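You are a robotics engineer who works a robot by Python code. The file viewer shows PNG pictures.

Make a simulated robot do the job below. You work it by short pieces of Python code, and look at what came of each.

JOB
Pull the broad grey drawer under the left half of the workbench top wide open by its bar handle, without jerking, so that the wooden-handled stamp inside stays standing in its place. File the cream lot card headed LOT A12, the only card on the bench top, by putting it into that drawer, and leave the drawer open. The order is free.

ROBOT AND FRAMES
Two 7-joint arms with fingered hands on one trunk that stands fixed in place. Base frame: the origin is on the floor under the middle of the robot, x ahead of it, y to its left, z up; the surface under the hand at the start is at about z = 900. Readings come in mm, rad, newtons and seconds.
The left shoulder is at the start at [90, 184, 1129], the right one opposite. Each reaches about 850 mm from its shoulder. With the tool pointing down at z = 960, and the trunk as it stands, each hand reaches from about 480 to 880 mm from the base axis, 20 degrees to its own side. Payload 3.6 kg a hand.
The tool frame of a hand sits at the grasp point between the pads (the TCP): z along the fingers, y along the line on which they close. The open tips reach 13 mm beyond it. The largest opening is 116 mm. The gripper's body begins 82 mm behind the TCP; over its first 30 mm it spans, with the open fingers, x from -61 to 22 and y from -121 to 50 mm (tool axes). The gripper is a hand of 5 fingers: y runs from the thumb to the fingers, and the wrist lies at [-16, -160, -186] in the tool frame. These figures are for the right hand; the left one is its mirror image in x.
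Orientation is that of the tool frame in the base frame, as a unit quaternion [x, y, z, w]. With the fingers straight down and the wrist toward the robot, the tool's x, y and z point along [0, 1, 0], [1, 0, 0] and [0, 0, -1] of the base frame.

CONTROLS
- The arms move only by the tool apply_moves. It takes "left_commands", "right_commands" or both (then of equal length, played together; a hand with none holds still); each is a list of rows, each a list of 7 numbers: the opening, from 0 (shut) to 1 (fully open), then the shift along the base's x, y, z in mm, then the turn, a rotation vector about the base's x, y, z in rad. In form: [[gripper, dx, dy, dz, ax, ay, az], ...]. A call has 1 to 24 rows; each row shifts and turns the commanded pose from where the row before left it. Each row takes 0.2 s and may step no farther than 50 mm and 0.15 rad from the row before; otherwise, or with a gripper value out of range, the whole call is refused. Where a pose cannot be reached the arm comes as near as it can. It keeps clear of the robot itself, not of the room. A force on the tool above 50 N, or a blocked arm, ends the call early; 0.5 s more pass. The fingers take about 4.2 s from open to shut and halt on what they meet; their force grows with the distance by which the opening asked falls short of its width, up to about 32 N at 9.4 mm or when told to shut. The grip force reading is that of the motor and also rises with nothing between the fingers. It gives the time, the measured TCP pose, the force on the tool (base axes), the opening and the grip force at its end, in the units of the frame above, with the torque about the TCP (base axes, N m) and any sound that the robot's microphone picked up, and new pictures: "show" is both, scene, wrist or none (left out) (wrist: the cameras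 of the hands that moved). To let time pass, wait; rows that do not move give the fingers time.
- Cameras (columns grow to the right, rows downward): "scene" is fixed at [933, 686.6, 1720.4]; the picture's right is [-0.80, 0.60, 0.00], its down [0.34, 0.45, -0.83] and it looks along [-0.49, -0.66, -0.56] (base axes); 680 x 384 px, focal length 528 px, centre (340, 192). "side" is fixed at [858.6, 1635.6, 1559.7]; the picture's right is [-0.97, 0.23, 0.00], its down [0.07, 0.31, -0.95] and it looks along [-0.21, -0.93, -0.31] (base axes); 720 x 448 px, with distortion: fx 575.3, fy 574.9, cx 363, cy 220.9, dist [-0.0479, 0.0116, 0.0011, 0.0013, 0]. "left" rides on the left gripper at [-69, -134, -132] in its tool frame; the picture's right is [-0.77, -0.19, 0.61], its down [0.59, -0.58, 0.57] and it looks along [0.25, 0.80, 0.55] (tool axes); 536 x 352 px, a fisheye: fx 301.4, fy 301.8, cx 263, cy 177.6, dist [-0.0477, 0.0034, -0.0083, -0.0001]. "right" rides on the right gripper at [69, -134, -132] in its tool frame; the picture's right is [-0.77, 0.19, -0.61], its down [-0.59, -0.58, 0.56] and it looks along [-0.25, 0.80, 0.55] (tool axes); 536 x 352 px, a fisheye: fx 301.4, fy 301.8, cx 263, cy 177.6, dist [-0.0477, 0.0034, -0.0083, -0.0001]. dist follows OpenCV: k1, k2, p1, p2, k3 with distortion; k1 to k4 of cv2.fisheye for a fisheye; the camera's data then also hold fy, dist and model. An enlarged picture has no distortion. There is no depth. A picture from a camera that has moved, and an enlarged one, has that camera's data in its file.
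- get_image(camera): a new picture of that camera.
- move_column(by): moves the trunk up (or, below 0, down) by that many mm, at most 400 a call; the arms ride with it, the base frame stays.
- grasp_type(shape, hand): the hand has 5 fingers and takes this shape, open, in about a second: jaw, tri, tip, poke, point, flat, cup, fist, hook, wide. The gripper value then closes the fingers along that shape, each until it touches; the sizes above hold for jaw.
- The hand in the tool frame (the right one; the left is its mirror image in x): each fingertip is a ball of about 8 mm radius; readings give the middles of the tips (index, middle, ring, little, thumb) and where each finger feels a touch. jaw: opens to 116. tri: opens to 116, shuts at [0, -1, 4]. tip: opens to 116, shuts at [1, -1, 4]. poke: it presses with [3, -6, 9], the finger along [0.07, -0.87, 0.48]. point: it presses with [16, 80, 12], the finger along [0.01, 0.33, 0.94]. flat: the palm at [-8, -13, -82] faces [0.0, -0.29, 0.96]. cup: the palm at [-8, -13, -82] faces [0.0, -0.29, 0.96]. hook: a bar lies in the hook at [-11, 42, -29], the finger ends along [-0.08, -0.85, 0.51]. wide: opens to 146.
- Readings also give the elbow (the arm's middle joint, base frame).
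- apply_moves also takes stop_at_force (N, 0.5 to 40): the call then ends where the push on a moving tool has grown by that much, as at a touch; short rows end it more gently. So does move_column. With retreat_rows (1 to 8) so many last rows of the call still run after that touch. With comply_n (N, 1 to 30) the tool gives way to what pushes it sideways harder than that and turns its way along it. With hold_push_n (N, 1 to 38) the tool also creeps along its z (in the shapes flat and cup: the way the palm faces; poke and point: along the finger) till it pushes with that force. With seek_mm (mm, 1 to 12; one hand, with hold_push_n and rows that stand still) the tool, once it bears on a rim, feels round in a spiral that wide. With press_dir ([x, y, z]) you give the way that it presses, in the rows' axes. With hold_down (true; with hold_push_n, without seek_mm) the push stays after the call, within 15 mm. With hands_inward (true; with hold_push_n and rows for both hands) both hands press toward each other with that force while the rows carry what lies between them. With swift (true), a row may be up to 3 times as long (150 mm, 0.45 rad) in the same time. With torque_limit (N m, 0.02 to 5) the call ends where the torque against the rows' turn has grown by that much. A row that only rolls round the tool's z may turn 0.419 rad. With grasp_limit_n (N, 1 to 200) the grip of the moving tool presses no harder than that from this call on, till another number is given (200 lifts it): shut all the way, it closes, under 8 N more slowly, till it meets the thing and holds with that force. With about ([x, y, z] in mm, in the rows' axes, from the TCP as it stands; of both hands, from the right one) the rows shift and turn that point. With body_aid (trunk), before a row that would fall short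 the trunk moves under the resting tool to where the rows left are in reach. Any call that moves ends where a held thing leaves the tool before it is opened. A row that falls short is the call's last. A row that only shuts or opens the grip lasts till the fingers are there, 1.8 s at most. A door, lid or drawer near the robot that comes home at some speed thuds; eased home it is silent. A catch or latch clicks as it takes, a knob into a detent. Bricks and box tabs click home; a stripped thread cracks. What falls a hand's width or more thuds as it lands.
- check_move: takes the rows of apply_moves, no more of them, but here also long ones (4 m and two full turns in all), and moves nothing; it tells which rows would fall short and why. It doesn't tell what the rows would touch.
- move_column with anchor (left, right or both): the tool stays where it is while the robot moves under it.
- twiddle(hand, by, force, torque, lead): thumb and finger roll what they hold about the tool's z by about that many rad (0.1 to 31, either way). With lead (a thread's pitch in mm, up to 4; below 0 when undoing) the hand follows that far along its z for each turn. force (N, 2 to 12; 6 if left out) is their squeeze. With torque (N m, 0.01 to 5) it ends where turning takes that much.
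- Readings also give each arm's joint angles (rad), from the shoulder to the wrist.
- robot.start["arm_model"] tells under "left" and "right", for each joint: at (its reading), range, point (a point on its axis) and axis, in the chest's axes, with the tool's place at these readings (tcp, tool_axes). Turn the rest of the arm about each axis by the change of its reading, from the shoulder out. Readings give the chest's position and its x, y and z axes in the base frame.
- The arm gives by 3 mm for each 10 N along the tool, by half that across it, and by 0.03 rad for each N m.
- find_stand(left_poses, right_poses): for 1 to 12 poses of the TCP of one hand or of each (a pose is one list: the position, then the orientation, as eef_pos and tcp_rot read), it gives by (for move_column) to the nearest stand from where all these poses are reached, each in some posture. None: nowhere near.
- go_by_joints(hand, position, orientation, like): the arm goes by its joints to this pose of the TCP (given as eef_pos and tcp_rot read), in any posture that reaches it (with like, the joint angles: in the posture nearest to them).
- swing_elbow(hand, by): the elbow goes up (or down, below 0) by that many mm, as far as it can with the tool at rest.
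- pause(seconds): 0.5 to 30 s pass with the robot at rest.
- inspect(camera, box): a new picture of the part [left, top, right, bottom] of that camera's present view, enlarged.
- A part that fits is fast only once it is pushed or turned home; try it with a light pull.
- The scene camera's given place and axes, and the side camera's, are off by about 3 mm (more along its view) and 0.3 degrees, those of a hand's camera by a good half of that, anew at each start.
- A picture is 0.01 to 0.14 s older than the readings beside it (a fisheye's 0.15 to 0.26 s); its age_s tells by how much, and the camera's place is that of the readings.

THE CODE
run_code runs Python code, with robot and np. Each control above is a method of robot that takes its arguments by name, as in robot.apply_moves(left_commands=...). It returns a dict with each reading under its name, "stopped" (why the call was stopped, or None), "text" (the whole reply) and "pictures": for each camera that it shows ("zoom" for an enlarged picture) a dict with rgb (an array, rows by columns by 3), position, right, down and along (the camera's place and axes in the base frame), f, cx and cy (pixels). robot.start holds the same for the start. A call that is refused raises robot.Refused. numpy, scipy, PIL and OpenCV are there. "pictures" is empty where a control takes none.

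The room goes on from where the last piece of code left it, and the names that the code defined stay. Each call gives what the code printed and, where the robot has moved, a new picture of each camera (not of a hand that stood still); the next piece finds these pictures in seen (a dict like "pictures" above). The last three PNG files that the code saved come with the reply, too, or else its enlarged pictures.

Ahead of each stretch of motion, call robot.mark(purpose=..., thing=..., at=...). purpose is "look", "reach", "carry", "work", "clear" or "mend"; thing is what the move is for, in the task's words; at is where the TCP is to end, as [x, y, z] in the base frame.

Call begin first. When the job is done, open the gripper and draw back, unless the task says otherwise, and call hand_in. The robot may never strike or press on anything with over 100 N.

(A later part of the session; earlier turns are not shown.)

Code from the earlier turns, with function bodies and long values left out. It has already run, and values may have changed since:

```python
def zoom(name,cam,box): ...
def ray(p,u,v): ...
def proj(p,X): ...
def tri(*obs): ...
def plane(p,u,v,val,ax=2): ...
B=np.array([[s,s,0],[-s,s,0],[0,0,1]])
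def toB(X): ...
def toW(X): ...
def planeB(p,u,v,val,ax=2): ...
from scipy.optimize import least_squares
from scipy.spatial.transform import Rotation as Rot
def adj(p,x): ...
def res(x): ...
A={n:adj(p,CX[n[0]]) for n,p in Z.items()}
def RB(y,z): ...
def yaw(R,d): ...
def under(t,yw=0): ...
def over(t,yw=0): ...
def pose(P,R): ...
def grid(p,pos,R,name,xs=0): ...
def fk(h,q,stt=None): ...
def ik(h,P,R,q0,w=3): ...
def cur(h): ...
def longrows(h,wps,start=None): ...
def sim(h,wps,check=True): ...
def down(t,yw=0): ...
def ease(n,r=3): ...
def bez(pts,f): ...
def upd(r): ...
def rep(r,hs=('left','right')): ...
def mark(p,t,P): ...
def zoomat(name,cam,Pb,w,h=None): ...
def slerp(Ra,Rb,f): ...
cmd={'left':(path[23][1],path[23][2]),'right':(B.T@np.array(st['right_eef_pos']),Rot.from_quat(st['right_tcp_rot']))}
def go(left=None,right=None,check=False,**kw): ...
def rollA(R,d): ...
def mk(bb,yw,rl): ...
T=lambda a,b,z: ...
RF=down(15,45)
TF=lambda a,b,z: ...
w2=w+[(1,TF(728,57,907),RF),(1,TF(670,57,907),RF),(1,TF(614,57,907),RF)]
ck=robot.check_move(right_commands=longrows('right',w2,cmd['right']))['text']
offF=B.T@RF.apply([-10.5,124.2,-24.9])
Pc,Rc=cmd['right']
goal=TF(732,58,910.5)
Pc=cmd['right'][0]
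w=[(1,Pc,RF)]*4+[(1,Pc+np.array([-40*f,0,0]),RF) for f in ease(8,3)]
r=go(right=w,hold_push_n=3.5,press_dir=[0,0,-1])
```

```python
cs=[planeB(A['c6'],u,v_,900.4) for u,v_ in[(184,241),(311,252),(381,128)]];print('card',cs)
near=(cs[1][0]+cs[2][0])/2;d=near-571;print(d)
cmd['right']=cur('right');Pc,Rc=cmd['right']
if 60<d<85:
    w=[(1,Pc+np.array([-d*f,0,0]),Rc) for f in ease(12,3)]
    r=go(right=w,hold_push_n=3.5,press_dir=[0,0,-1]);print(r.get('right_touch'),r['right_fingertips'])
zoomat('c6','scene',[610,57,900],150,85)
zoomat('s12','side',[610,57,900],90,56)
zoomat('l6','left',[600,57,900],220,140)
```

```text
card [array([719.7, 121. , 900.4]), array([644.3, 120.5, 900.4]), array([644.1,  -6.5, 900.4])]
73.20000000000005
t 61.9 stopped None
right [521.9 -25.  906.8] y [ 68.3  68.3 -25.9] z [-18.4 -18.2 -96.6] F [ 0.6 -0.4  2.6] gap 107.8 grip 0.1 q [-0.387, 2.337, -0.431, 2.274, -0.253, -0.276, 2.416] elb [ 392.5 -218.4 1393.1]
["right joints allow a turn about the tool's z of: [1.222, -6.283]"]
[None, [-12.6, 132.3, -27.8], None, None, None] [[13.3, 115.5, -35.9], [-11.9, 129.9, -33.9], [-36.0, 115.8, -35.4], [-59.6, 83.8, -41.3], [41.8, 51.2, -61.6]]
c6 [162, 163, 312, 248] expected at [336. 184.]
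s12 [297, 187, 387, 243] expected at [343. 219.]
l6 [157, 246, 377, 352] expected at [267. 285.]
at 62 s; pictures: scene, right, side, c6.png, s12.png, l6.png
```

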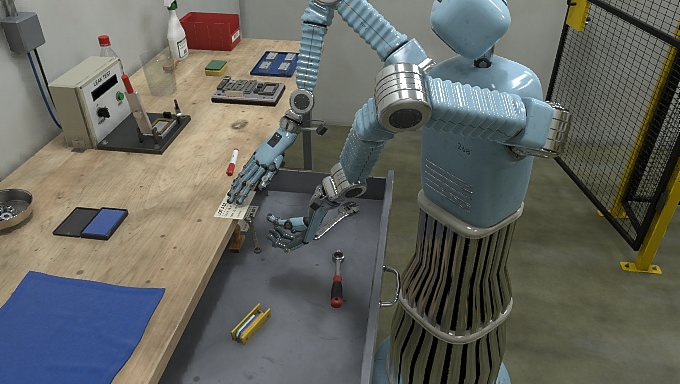

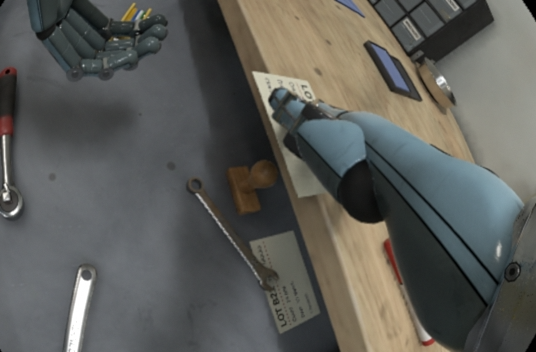

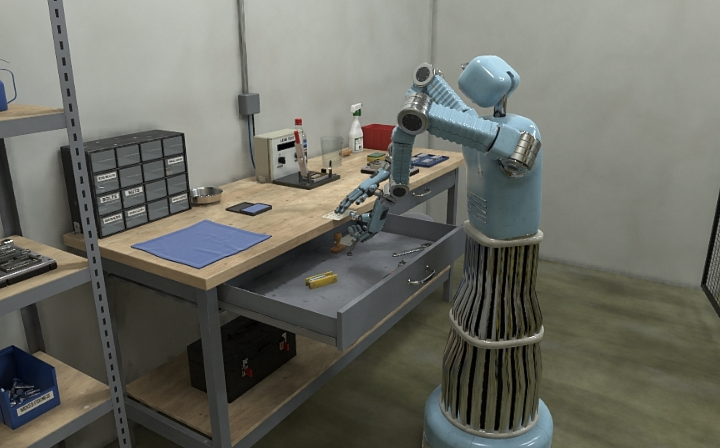

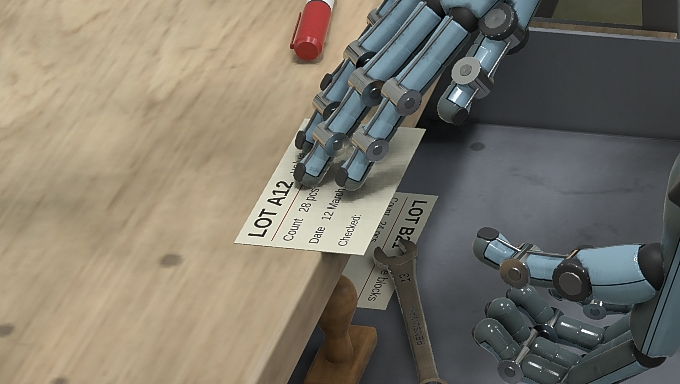

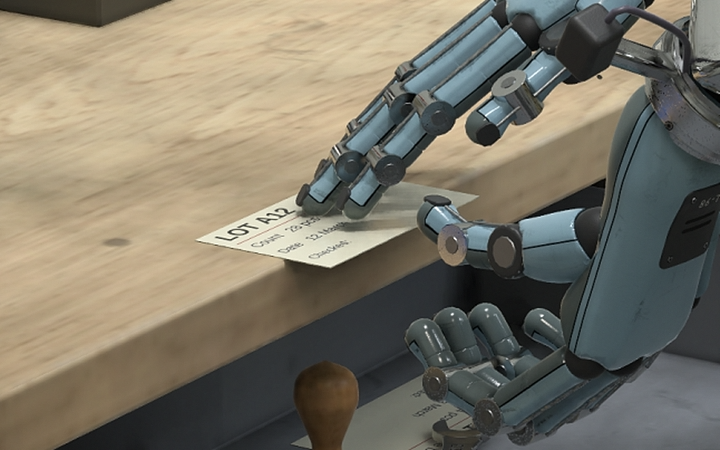

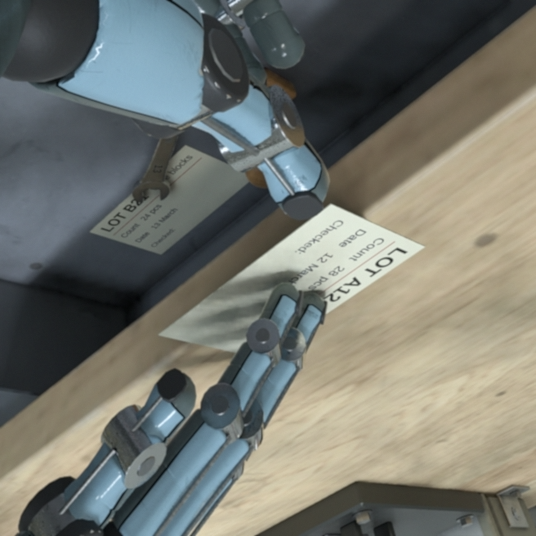

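```python
print('card c',[planeB(A['c6'],u,v_,900.4) for u,v_ in[(234,242),(363,255),(426,129),(322,251)]])
print('card l',[planeB(A['l6'],u,v_,900.4) for u,v_ in[(425,247),(331,204),(159,334)]])
for a_,b_,c_ in[((234,242),(196,239),(425,247)),((363,255),(331,268),(331,204)),((426,129),(479,196),(159,334))]:
    X,e=tri((A['c6'],*a_),(A['s12'],*b_),(A['l6'],*c_));print(toB(X),e)
print('under edge',planeB(A['l6'],535,8,864.7),planeB(A['l6'],0,427,864.7))
cmd['right']=cur('right');Pc,Rc=cmd['right']
RP=under(0,-5)
n=16
wr=[(1,bez([Pc,Pc+[0,0,70],[570,-140,1050]],f),Rc) for f in ease(12,4)];wr+=[wr[-1]]*(n-12)
Pl,Rl=cmd['left']
wl=[(.3,Pl,Rl)]*4+[(.3-.05*f,bez([Pl,[495,66,901],[555,62,901]],f),slerp(Rl,RP,f)) for f in ease(n-4,3)]
go(left=wl,right=wr,check=True)
```

```text
card c [array([649.8, 120.4, 900.4]), array([573.6, 121.6, 900.4]), array([572.8,  -5.9, 900.4]), array([597.7, 121.3, 900.4])]
card l [array([656. , 123.5, 900.4]), array([578. , 123.9, 900.4]), array([577.6,  -5.6, 900.4])]
[646.2 127.1 904.7] [1.0, 1.9, 1.1]
[571.3 126.7 903.7] [0.7, 2.0, 1.5]
[5.711e+02 2.000e-01 9.039e+02] [0.8, 1.3, 1.3]
under edge [602.4 249.8 864.7] [ 601.  -217.5  864.7]
left_commands 16 18.77255709806208 0.005235987755983086
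right_commands 16 26.90548755255338 0.0
every row is in reach
left fingertips at the last pose, as now bent (base frame): [[447.0, -346.0, 875.0], [433.0, -358.0, 877.0], [416.0, -366.0, 875.0], [393.0, -363.0, 873.0], [440.0, -351.0, 928.0]]
right fingertips at the last pose, as now bent (base frame): [[422.0, -489.0, 1053.0], [436.0, -513.0, 1047.0], [423.0, -538.0, 1052.0], [393.0, -562.0, 1066.0], [367.0, -461.0, 1095.0]]
at 62 s; pictures: scene, side
```

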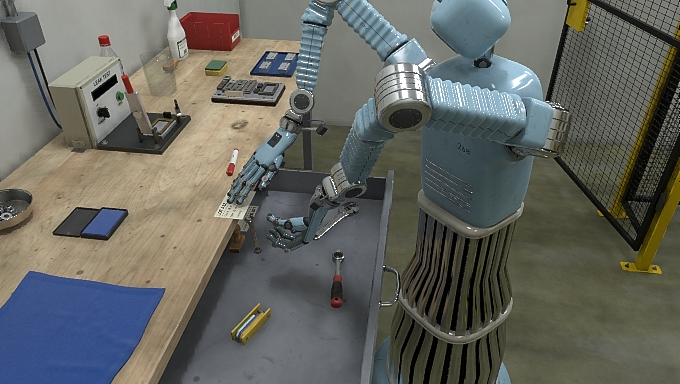

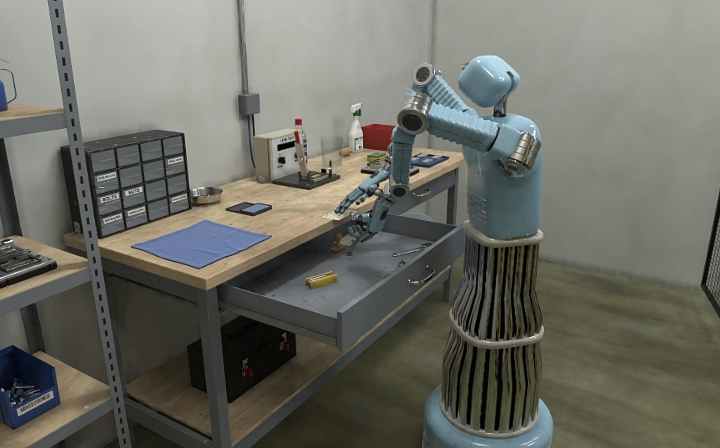

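```python
n=22
wr=[(1,bez([Pc,Pc+[0,0,70],[570,-140,1050]],f),Rc) for f in ease(12,4)];wr+=[wr[-1]]*(n-12)
fs=ease(n-4,4)
wl=[(.3,Pl,Rl)]*4+[(.3-.08*f,bez([Pl,[490,70,901],[530,62,900.5],[581,60,900.5]],f),slerp(Rl,RP,f)) for f in fs]
ck=robot.check_move(left_commands=longrows('left',wl,cmd['left']),right_commands=longrows('right',wr,cmd['right']))['text'];print(ck)
if ck.startswith('every row'):
    mark('reach','overhanging edge of the cream lot card LOT A12',[581,60,900.5])
    r=go(left=wl,right=wr);print(r['left_fingertips'])
zoomat('c6','scene',[590,57,900],130,74)
zoomat('s12','side',[590,57,890],80,50)
zoomat('l6','left',[590,57,900],200,200)
```

```text
every row is in reach
left fingertips at the last pose, as now bent (base frame): [[464.0, -366.0, 875.0], [450.0, -378.0, 876.0], [434.0, -385.0, 874.0], [410.0, -383.0, 872.0], [457.0, -371.0, 927.0]]
right fingertips at the last pose, as now bent (base frame): [[422.0, -489.0, 1053.0], [436.0, -513.0, 1047.0], [423.0, -538.0, 1052.0], [393.0, -562.0, 1066.0], [367.0, -461.0, 1095.0]]
t 66.8 stopped None
left [582.4  60.  900.8] y [  -0.2   -0.2 -100. ] z [99.6 -8.7 -0.2] F [0.6 0.3 1. ] gap 26.6 grip 0.1 q [1.838, -0.175, -1.871, 1.246, 0.892, -0.642, -1.642] elb [ 221.5  233.3 1216.1]
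right [ 568.9 -142.1 1050.2] y [ 67.8  68.4 -27. ] z [-19.2 -19.1 -96.3] F [-0.1  0.2  0.7] gap 107.8 grip 0.1 q [0.592, 2.525, -1.234, 2.049, -0.321, 0.447, 2.292] elb [ 275.3 -293.6 1432.5]
["left joints allow a turn about the tool's z of: [0.0, -1.745]", "right joints allow a turn about the tool's z of: [0.0, -1.571]"]
[[-8.8, 20.9, 4.6], [10.4, 20.8, 4.6], [27.1, 22.0, 0.1], [43.6, 23.9, -15.8], [-0.5, -21.6, 3.7]]
c6 [179, 169, 309, 243] expected at [336. 184.]
s12 [306, 194, 386, 244] expected at [345. 213.]
l6 [173, 143, 373, 343] expected at [261. 234.]
at 67 s; pictures: scene, right, left, side, c6.png, s12.png, l6.png
```

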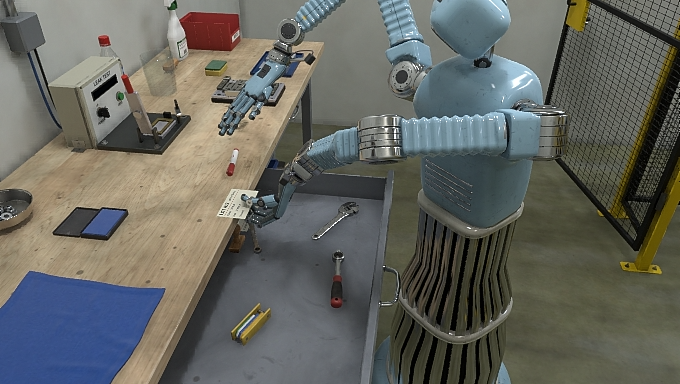

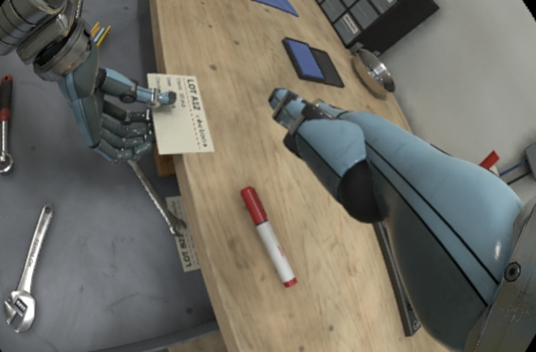

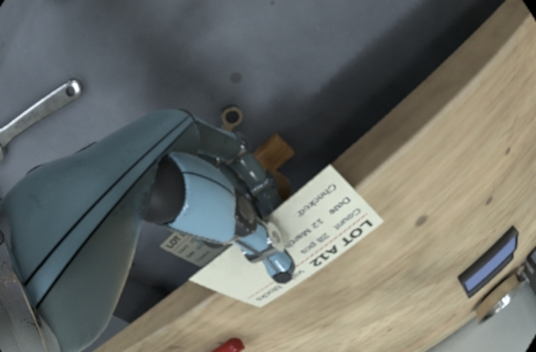

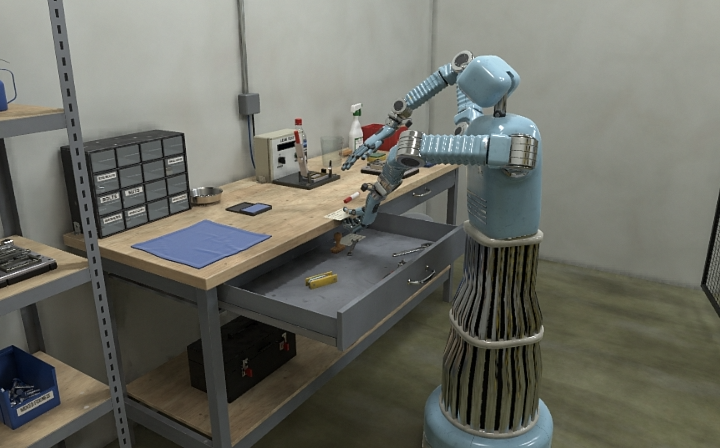

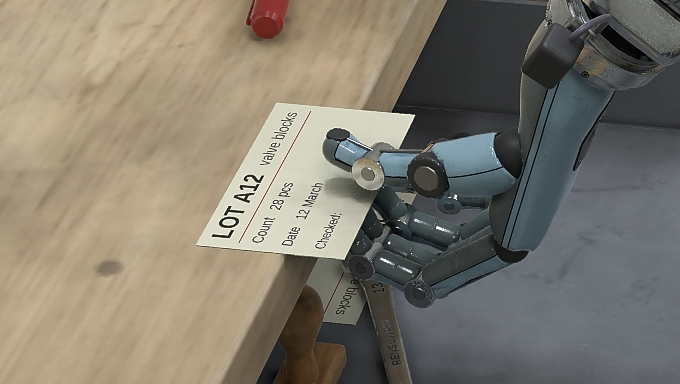

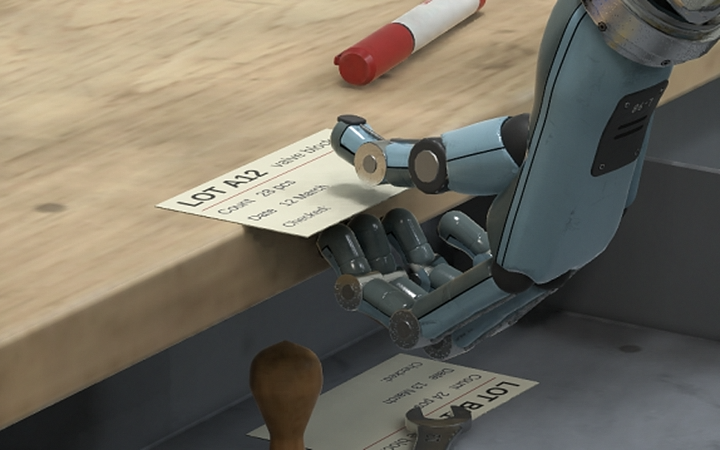

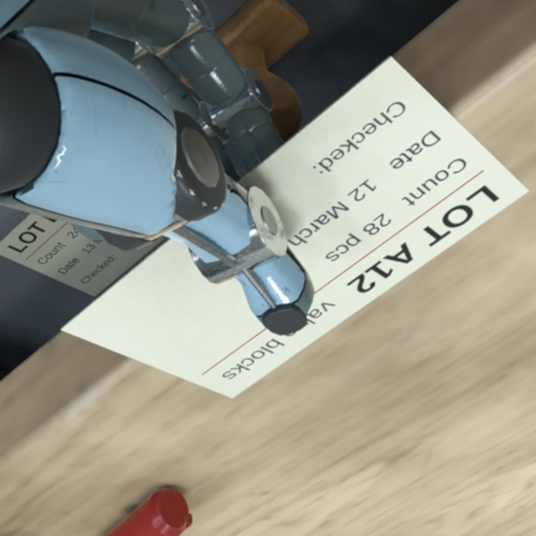

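```python
print('card l',[planeB(A['l6'],u,v_,900.4) for u,v_ in[(528,190),(392,56),(61,328),(232,398)]])
r=go(left=[(0,cmd['left'][0],RP)],grasp_limit_n=10);print(r['left_fingertips'],r.get('left_touch'))
zoomat('c6','scene',[590,57,900],130,74)
zoomat('s12','side',[590,57,890],80,50)
zoomat('l6','left',[590,57,900],220,220)
```

```text
card l [array([646.9, 121.6, 900.4]), array([568.8, 122.2, 900.4]), array([568. ,  -9.2, 900.4]), array([647.3, -10.2, 900.4])]
t 68.5 stopped None
left [582.4  60.2 900.9] y [  -0.2   -0.1 -100. ] z [99.6 -8.8 -0.2] F [0.1 0.  1.1] gap 8.0 grip 9.9 q [1.838, -0.173, -1.871, 1.246, 0.89, -0.642, -1.641] elb [ 221.5  233.3 1216.1]
["left joints allow a turn about the tool's z of: [0.0, -1.745]"]
[[-8.0, 4.3, 3.3], [10.0, 3.4, 4.0], [28.4, 2.6, -0.5], [43.6, 3.7, -16.6], [0.1, -8.5, 2.9]] [[-9.2, -2.2, 3.7], [9.3, -2.6, 4.5], [28.4, -4.0, 0.1], None, [0.2, -3.5, 3.0]]
c6 [179, 169, 309, 243] expected at [336. 184.]
s12 [306, 194, 386, 244] expected at [345. 213.]
l6 [162, 133, 382, 352] expected at [262. 232.]
at 69 s; pictures: scene, left, side, c6.png, s12.png, l6.png
```

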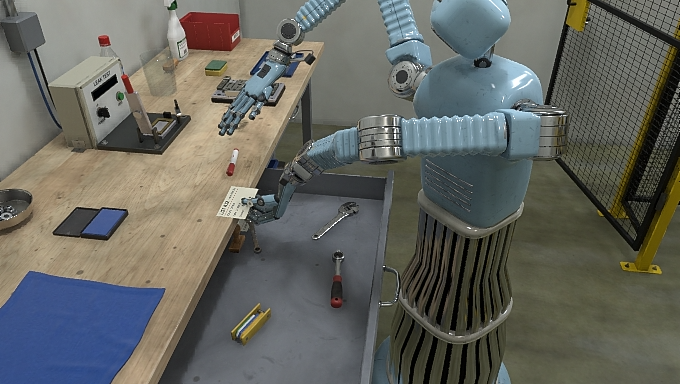

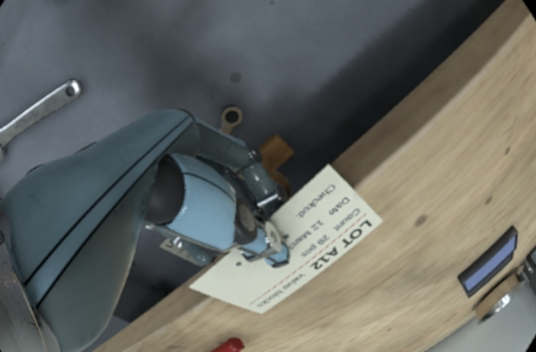

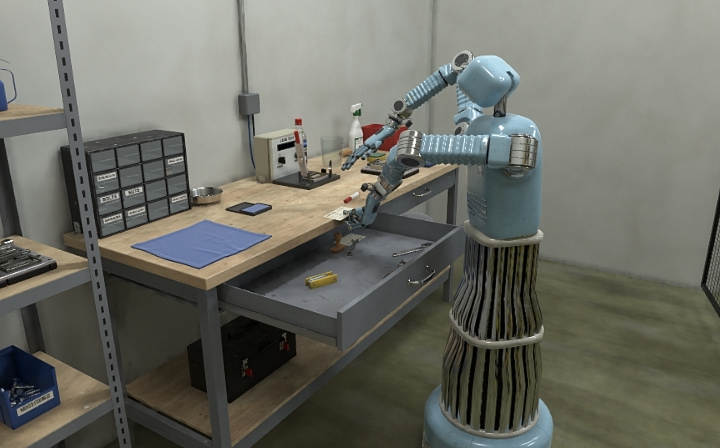

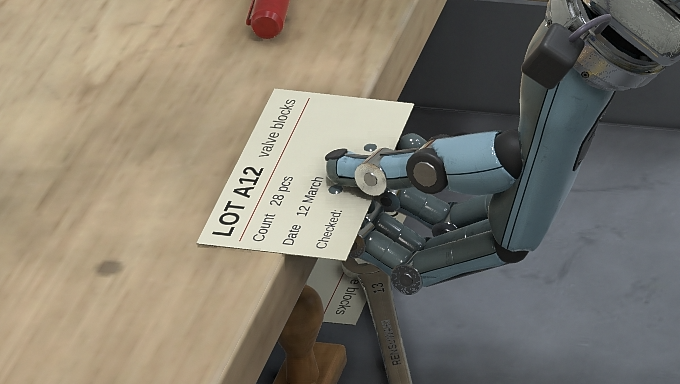

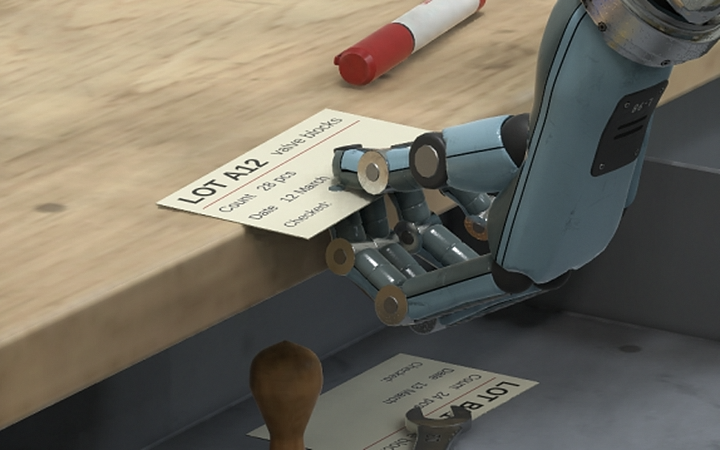

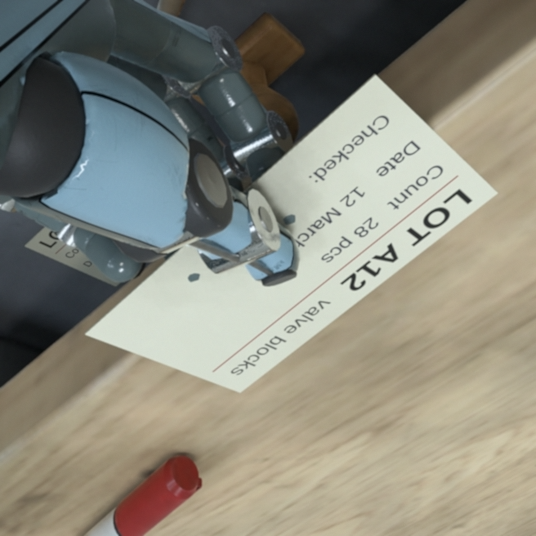

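```python
def cardpose(views,P,R):
    M=np.array([[-63.5,0,38.1],[-63.5,0,-38.1],[63.5,0,-38.1],[63.5,0,38.1]])
    def pts(x): return Rot.from_rotvec(x[3:]).apply(M)+x[:3]
    def f(x):
        W=toW(P)+R.apply(pts(x));r=[]
        for p,uv,wt in views:
            for X,u in zip(W,uv):
                if u: r+=list((proj(p,X)-u)*wt)
        return r
    s_=least_squares(f,[0,-3,28,0,0,0]);return pts(s_.x),s_.x,np.abs(s_.fun).max()
P,R=cur('left')
CP,xx,e=cardpose([(A['l6'],[(497,194),(375,74),(85,334),(241,392)],1)],P,R);print(CP.round(1),np.degrees(xx[3:]).round(1),e)
CP2,xx2,e=cardpose([(A['c6'],[(197,243),(346,260),(414,103),(274,89)],1),(A['s12'],[(157,204),(308,239),(None),(326,109)],1)],P,R);print(CP2.round(1),np.degrees(xx2[3:]).round(1),e)
RD=under(-46,-5)*Rot.from_rotvec([0,0,-xx[5]])
cw=(B.T@RD.apply(CP).T).T;print(cw.round(1))
Pl,Rl=cmd['left'];goal=np.array([445,150,746+10-cw[:,2].min()]);print(goal)
wl=[]
for f in ease(22,4):
    k=np.clip((f-.15)/.8,0,1);k=k*k*(3-2*k)
    wl.append((0,bez([Pl,[480,62,925],[445,150,900],goal],f),slerp(Rl,RD,k)))
for g,P,R in wl[::2]:
    c=P+(B.T@R.apply(CP).T).T;print(P.round(),'card max a',c[:,0].max().round(),'min z',c[:,2].min().round())
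sim('left',wl[3::3],False);go(left=wl,check=True)
```

```text
[[-66.9  -3.7  52.8]
 [-60.3  -3.4 -23.1]
 [ 66.  -10.8 -12.2]
 [ 59.4 -11.1  63.7]] [ 0.4 -5.  -3.3] 0.9190630119467755
[[-62.9  -0.9  55.2]
 [-56.1   1.1 -20.7]
 [ 70.2  -7.   -9.5]
 [ 63.3  -9.   66.3]] [ 1.7 -5.1 -3.6] 1.4678306892649857
[[ 47.7  62.6 -32.7]
 [ -5.8  60.7  21.4]
 [ -9.3 -66.   13.6]
 [ 44.3 -64.1 -40.5]]
[445.         150.         796.54480644]
[577.  60. 901.] card max a 635.0 min z 905.0
[558.  62. 905.] card max a 617.0 min z 909.0
[532.  69. 909.] card max a 590.0 min z 912.0
[509.  79. 909.] card max a 568.0 min z 909.0
[490.  92. 905.] card max a 549.0 min z 900.0
[475. 106. 897.] card max a 533.0 min z 884.0
[463. 120. 884.] card max a 519.0 min z 863.0
[455. 132. 867.] card max a 507.0 min z 837.0
[449. 142. 846.] card max a 498.0 min z 809.0
[446. 148. 820.] card max a 494.0 min z 779.0
[445. 150. 801.] card max a 493.0 min z 760.0
[544.  65. 908.] [ 1.84 -0.08 -1.85  1.47  0.76 -0.75 -1.51] 0.0 [ 216.9  259.2 1229.9] [ 357.6   65.  1067.7]
[509.  79. 909.] [ 1.87  0.   -1.85  1.63  0.8  -0.78 -1.49] 0.0 [ 210.1  279.  1248.8] [ 332.8   77.9 1080.4]
[482.  99. 901.] [ 1.92  0.05 -1.84  1.64  1.13 -0.77 -1.75] 0.1 [ 205.1  287.7 1268.3] [ 340.2   93.  1102. ]
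[463. 120. 884.] [ 1.86  0.06 -1.77  1.51  1.48 -0.92 -2.15] 0.1 [ 203.2  296.4 1252.4] [ 371.   106.9 1112. ]
[451. 138. 857.] [ 1.78  0.   -1.74  1.3   1.68 -1.1  -2.42] 0.1 [ 207.9  286.7 1222.8] [ 407.4  117.6 1098.6]
[446. 148. 820.] [ 1.69 -0.08 -1.76  1.11  1.73 -1.18 -2.57] 0.0 [ 211.2  270.1 1189.7] [ 427.7  124.6 1063.9]
[445. 150. 797.] [ 1.64 -0.11 -1.79  1.05  1.72 -1.16 -2.59] 0.0 [ 210.5  264.3 1173.2] [ 427.8  126.1 1040.9]
left_commands 22 14.268821682741732 0.07902935384564808
every row is in reach
left fingertips at the last pose, as now bent (base frame): [[428.0, -203.0, 792.0], [414.0, -214.0, 791.0], [399.0, -224.0, 795.0], [379.0, -225.0, 805.0], [427.0, -215.0, 801.0]]
at 69 s; pictures: scene, side
```

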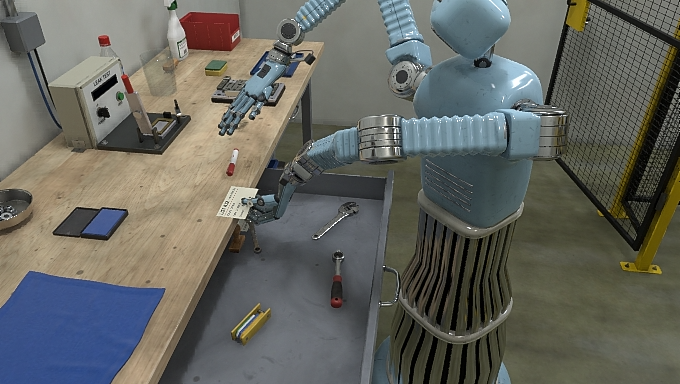

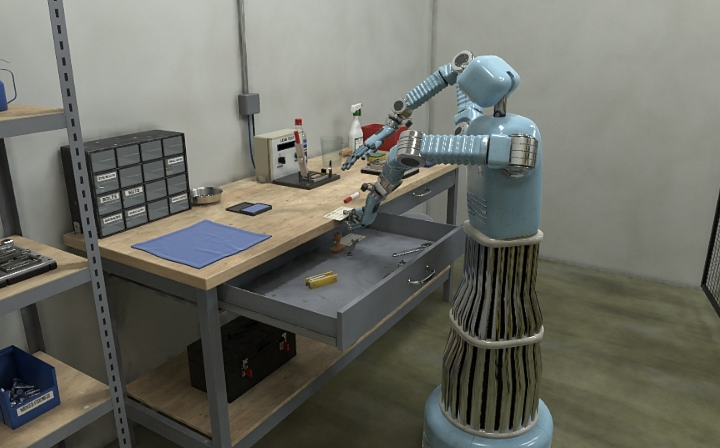

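```python
RD=under(-44,0)*Rot.from_rotvec(xx[3:]).inv()
cw=(B.T@RD.apply((CP+CP2)/2).T).T;print(cw.round(1))
goal=np.array([445,150,746+5-cw[:,2].min()]);print(goal)
wl=[]
for f in ease(24,5):
    k=np.clip((f-.15)/.8,0,1);k=k*k*(3-2*k)
    wl.append((0,bez([Pl,[480,62,925],[445,150,885],goal],f),slerp(Rl,RD,k)))
ck=robot.check_move(left_commands=longrows('left',wl,cmd['left']))['text'];print(ck)
if ck.startswith('every row'):
    mark('carry','cream lot card LOT A12 into the open drawer',goal-[0,0,4])
    r=go(left=wl);print(r['left_fingertips'],r.get('left_touch'))
zoomat('c6','scene',[470,150,770],130,74)
zoomat('s12','side',[470,150,780],80,50)
zoomat('l6','left',[460,150,775],230,230)
```

```text
[[ 46.6  59.8 -37.3]
 [ -8.8  59.7  15. ]
 [ -8.5 -67.3  15.2]
 [ 46.9 -67.2 -37.1]]
[445.         150.         788.26845464]
every row is in reach
left fingertips at the last pose, as now bent (base frame): [[428.0, -203.0, 783.0], [414.0, -215.0, 783.0], [399.0, -225.0, 788.0], [379.0, -225.0, 799.0], [427.0, -215.0, 793.0]]
t 73.8 stopped None
left [445.3 150.  789.4] y [-69.8   5.8 -71.3] z [ 70.8  -8.9 -70.1] F [-0.6 -0.3 -0.1] gap 0.0 grip 9.9 q [1.522, -0.056, -1.656, 1.082, 1.564, -1.206, -2.585] elb [ 199.2  284.3 1145.6]
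["left joints allow a turn about the tool's z of: [0.698, -3.142]"]
[[-8.0, 4.3, 3.3], [9.1, 3.1, 4.4], [28.3, 0.3, -1.5], [43.6, 3.7, -16.6], [0.1, -8.5, 2.9]] [[-9.1, -0.9, 3.8], [9.0, -4.6, 3.7], [26.8, -6.2, -0.6], None, [0.8, -3.3, 4.6]]
c6 [218, 233, 348, 307] expected at [336. 187.]
s12 [320, 235, 400, 285] expected at [344. 218.]
l6 [171, 130, 401, 352] expected at [251. 238.]
at 74 s; pictures: scene, left, side, c6.png, s12.png, l6.png
```

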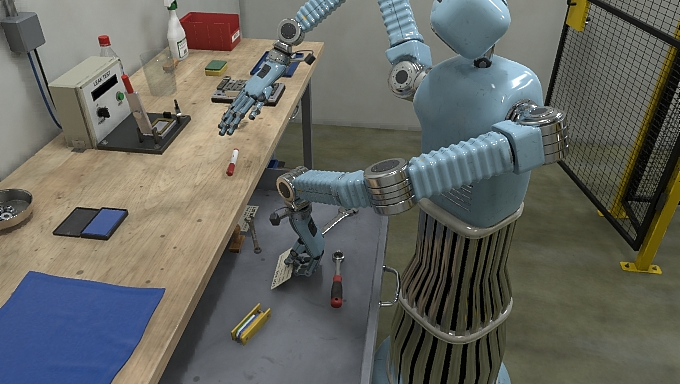

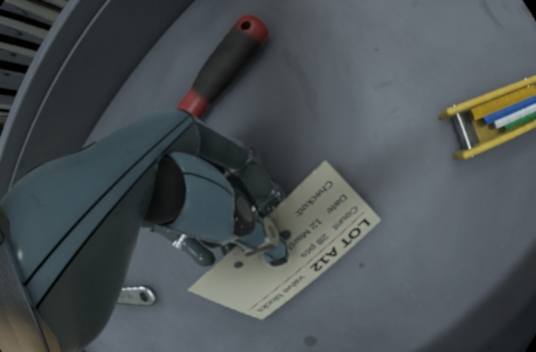

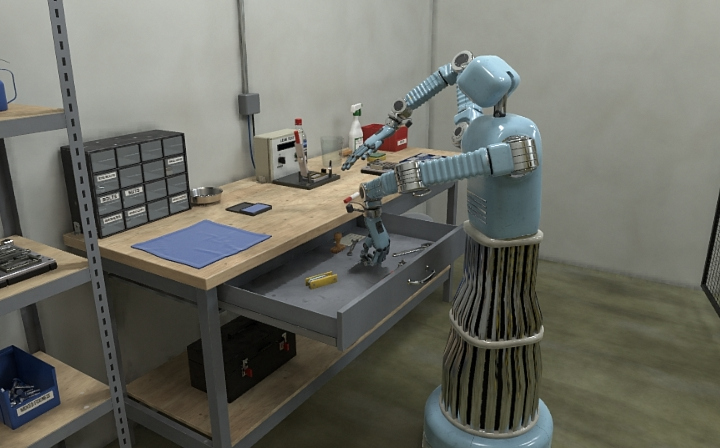

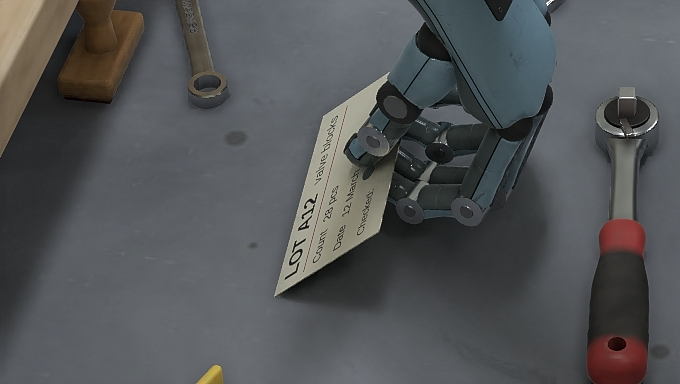

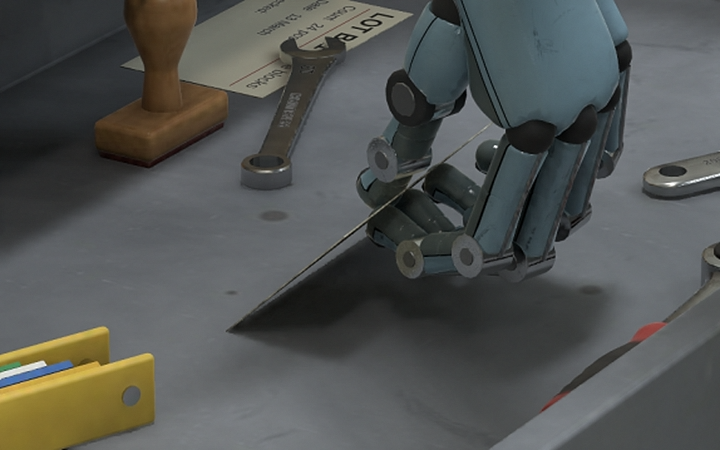

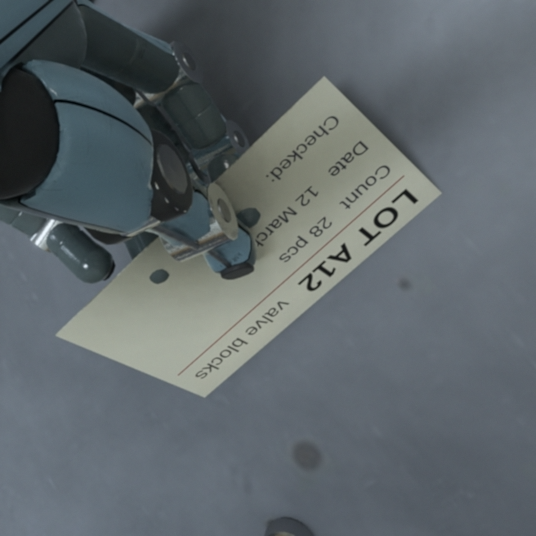

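```python
P,R=cur('left')
CP,xx,e=cardpose([(A['l6'],[(441,193),(324,76),(55,334),(204,397)],1)],P,R);print(CP.round(1),np.degrees(xx[3:]).round(1),e)
print((P+(B.T@R.apply(CP).T).T).round(1))
for nm,a_,b_,c_ in[('corner',(275,296),(226,331),(441,193)),('spot',(252,245),(231,293),(405,285)),('spot',(236,137),(273,216),(307,456))]:
    X,e=tri((A['c6'],*a_),(A['s12'],*b_),(A['l6'],*c_));print(nm,toB(X),e)
for nm,a_,b_ in[('DIP',(409,211),(410,259)),('PIP',(466,212),(466,256))]:
    X,e=tri((A['c6'],*a_),(A['s12'],*b_));print(nm,toB(X),e)
```

```text
[[-65.8  -3.   54.6]
 [-59.8   0.4 -21.3]
 [ 65.9 -15.2 -12.1]
 [ 59.9 -18.5  63.8]] [ 2.8 -4.3 -7. ] 0.04862963348136873
[[492.9 210.4 751.9]
 [436.2 211.5 802.8]
 [440.5  84.8 810.1]
 [497.2  83.7 759.2]]
corner [490.  209.  748.7] [1.7, 2.0, 3.7]
spot [509.6 175.4 748.4] [0.8, 1.8, 2.6]
spot [539.7  97.4 748.1] [1.4, 1.3, 2.7]
DIP [427.1 170.7 778.9] [0.6, 0.6]
PIP [396.5 179.1 790. ] [0.5, 0.5]
at 74 s; pictures: none, as the robot has not moved
```

```python
Pl,Rl=cmd['left']
r=go(left=[(0,Pl+[0,0,-2],Rl),(0,Pl+[0,0,-3],Rl),(.16,Pl+[0,0,-3],Rl)]);print(r['left_fingertips'],r.get('left_touch'))
zoomat('c6','scene',[470,150,770],130,74)
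zoomat('s12','side',[470,150,780],80,50)
zoomat('l6','left',[460,150,775],230,230)
```

```text
t 75.2 stopped None
left [446.  151.2 785.5] y [-69.8   5.8 -71.4] z [ 70.9  -8.7 -70. ] F [-1.  -0.4  1.1] gap 20.0 grip 0.0 q [1.475, -0.059, -1.611, 1.068, 1.499, -1.239, -2.594] elb [ 197.2  283.3 1133.3]
["left joints allow a turn about the tool's z of: [0.698, -2.967]"]
[[-8.0, 17.4, 3.7], [9.3, 17.7, 4.0], [27.6, 17.7, 0.0], [43.7, 19.5, -15.9], [-0.3, -18.1, 3.9]] None
c6 [218, 233, 348, 307] expected at [336. 187.]
s12 [320, 235, 400, 285] expected at [344. 218.]
l6 [169, 132, 399, 352] expected at [253. 240.]
at 75 s; pictures: scene, left, side, c6.png, s12.png, l6.png
```

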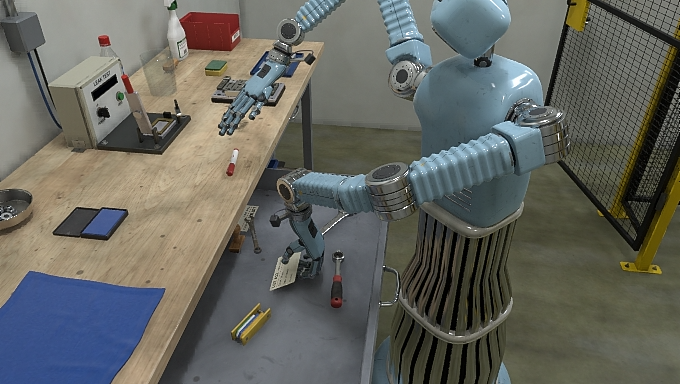

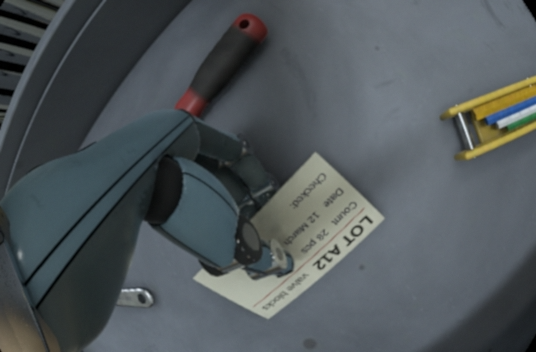

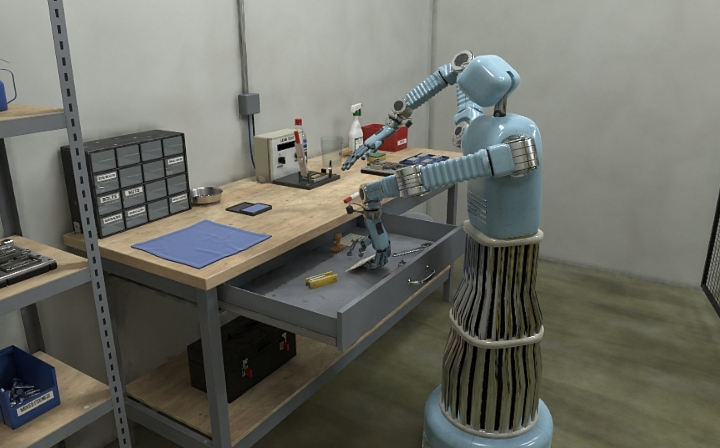

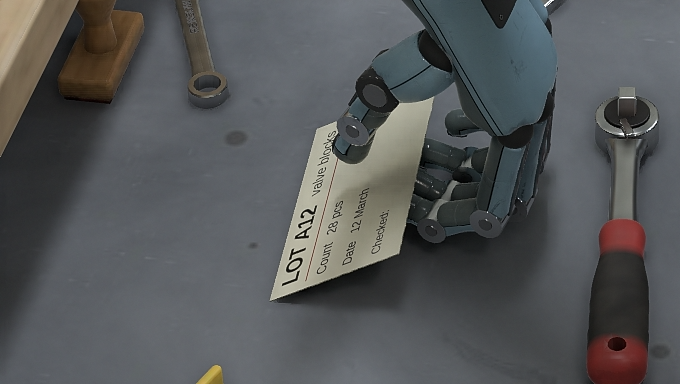

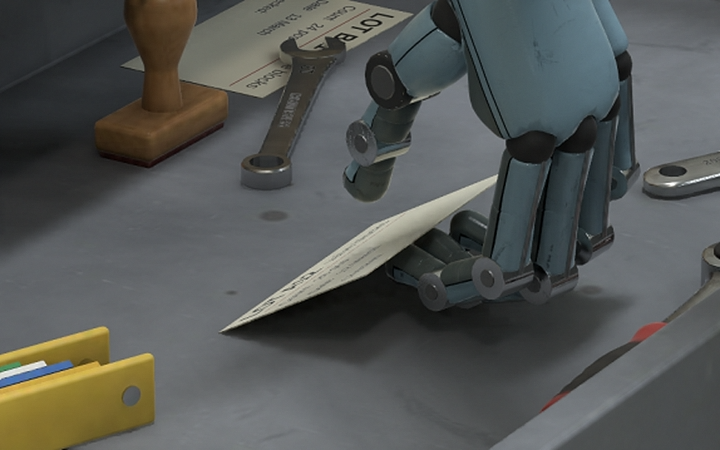

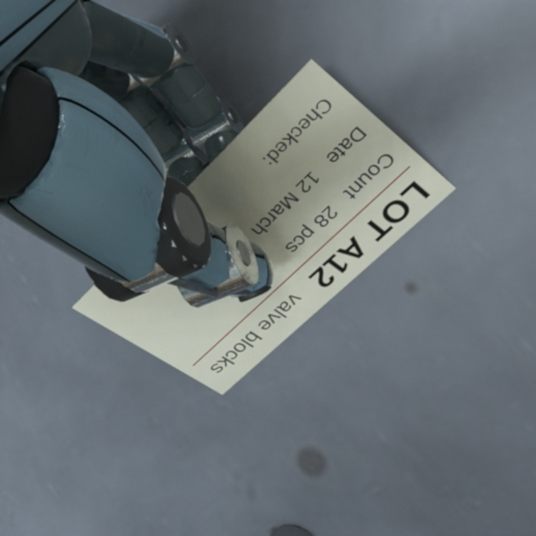

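```python
Pl,Rl=cmd['left']
w=[(.16,Pl+np.array(d),Rl) for d in([-8,0,4],[-22,0,13],[-35,0,25],[-45,1,42])]
Ps=w[-1][1];RE=under(-25,-5);end=np.array([400,200,965])
for f in np.cumsum([1,1.2,1.2,1.2,1.2,1.1,1,.9,.7,.5,.35,.2])/10.55:
    w.append((min(1,.16+.9*f),bez([Ps,Ps+[-22,10,70],end],f),slerp(Rl,RE,f)))
ck=robot.check_move(left_commands=longrows('left',w,cmd['left']))['text'];print(ck)
if ck.startswith('every row'):
    mark('clear','cream lot card LOT A12 in the open drawer',end)
    r=go(left=w)
zoomat('c5','scene',[450,150,780],360,230)
zoomat('s12','side',[520,120,770],110,68)
zoomat('c6','scene',[520,120,760],130,74)
```

```text
every row is in reach
left fingertips at the last pose, as now bent (base frame): [[429.0, -133.0, 948.0], [416.0, -144.0, 948.0], [398.0, -152.0, 950.0], [377.0, -152.0, 954.0], [433.0, -150.0, 980.0]]
t 78.7 stopped None
left [401.2 201.4 964.9] y [-43.1   3.9 -90.2] z [ 89.8  -8.2 -43.3] F [ 0.2  0.4 -0.3] gap 116.2 grip 0.0 q [1.67, 0.499, -1.456, 1.939, 1.339, -1.208, -2.182] elb [ 120.2  412.  1243.3]
["left joints allow a turn about the tool's z of: [1.396, -3.491]"]
c5 [110, 153, 470, 383] expected at [339. 190.]
s12 [298, 223, 408, 291] expected at [347. 221.]
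c6 [203, 227, 333, 301] expected at [335. 183.]
at 79 s; pictures: scene, left, side, c5.png, s12.png, c6.png
```

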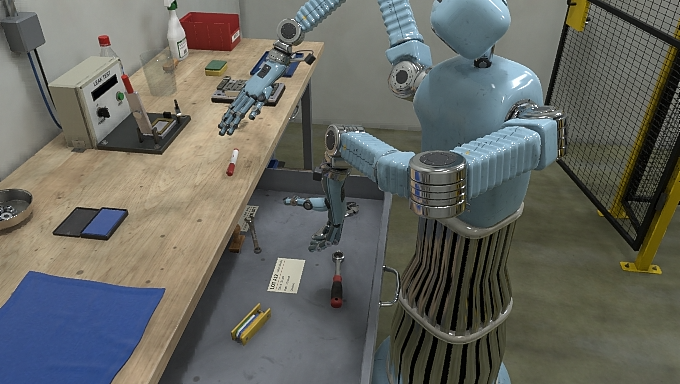

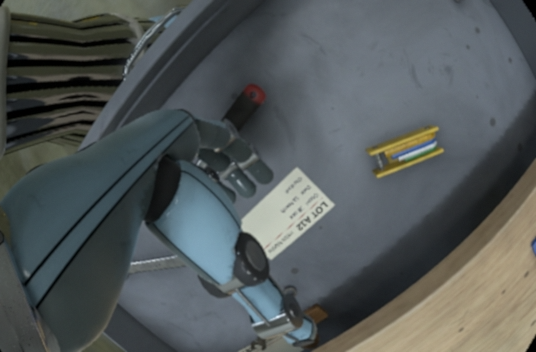

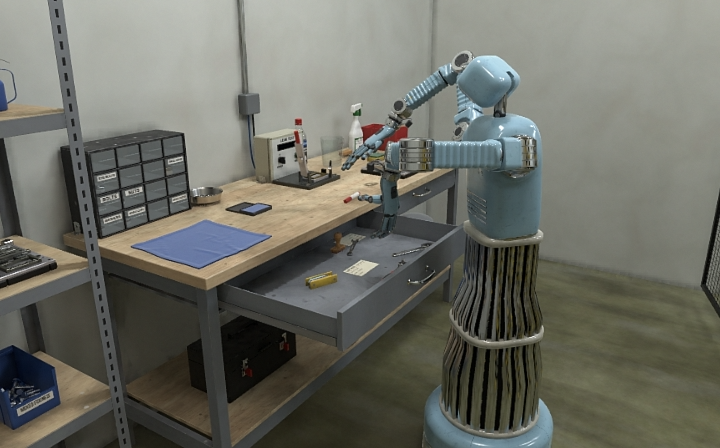

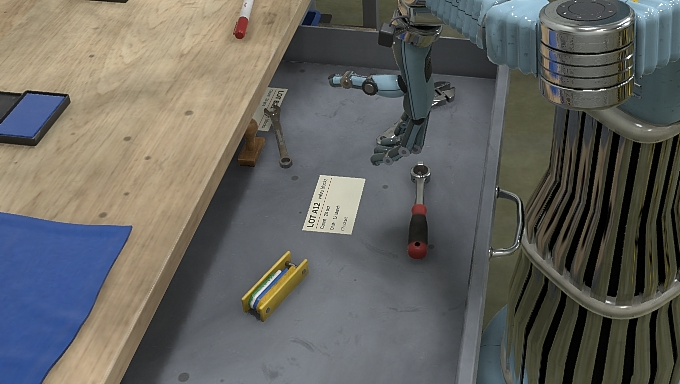

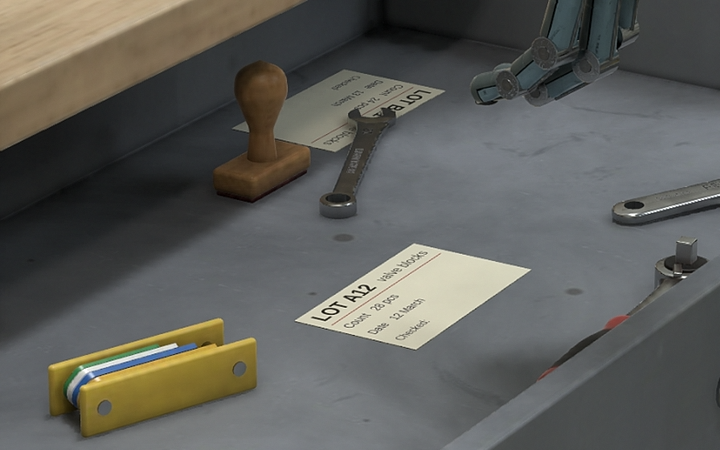

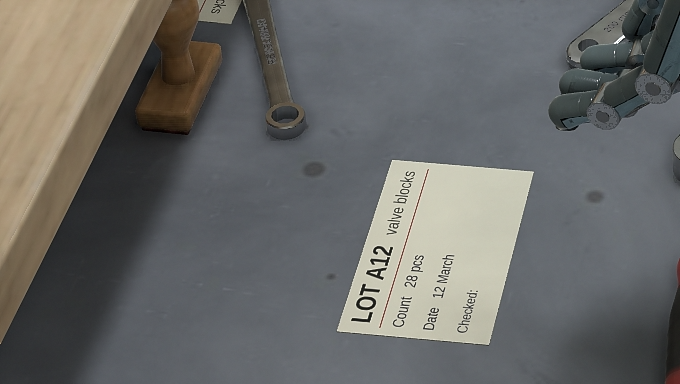

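Request:
hand_in()

```text
Handed in.
```

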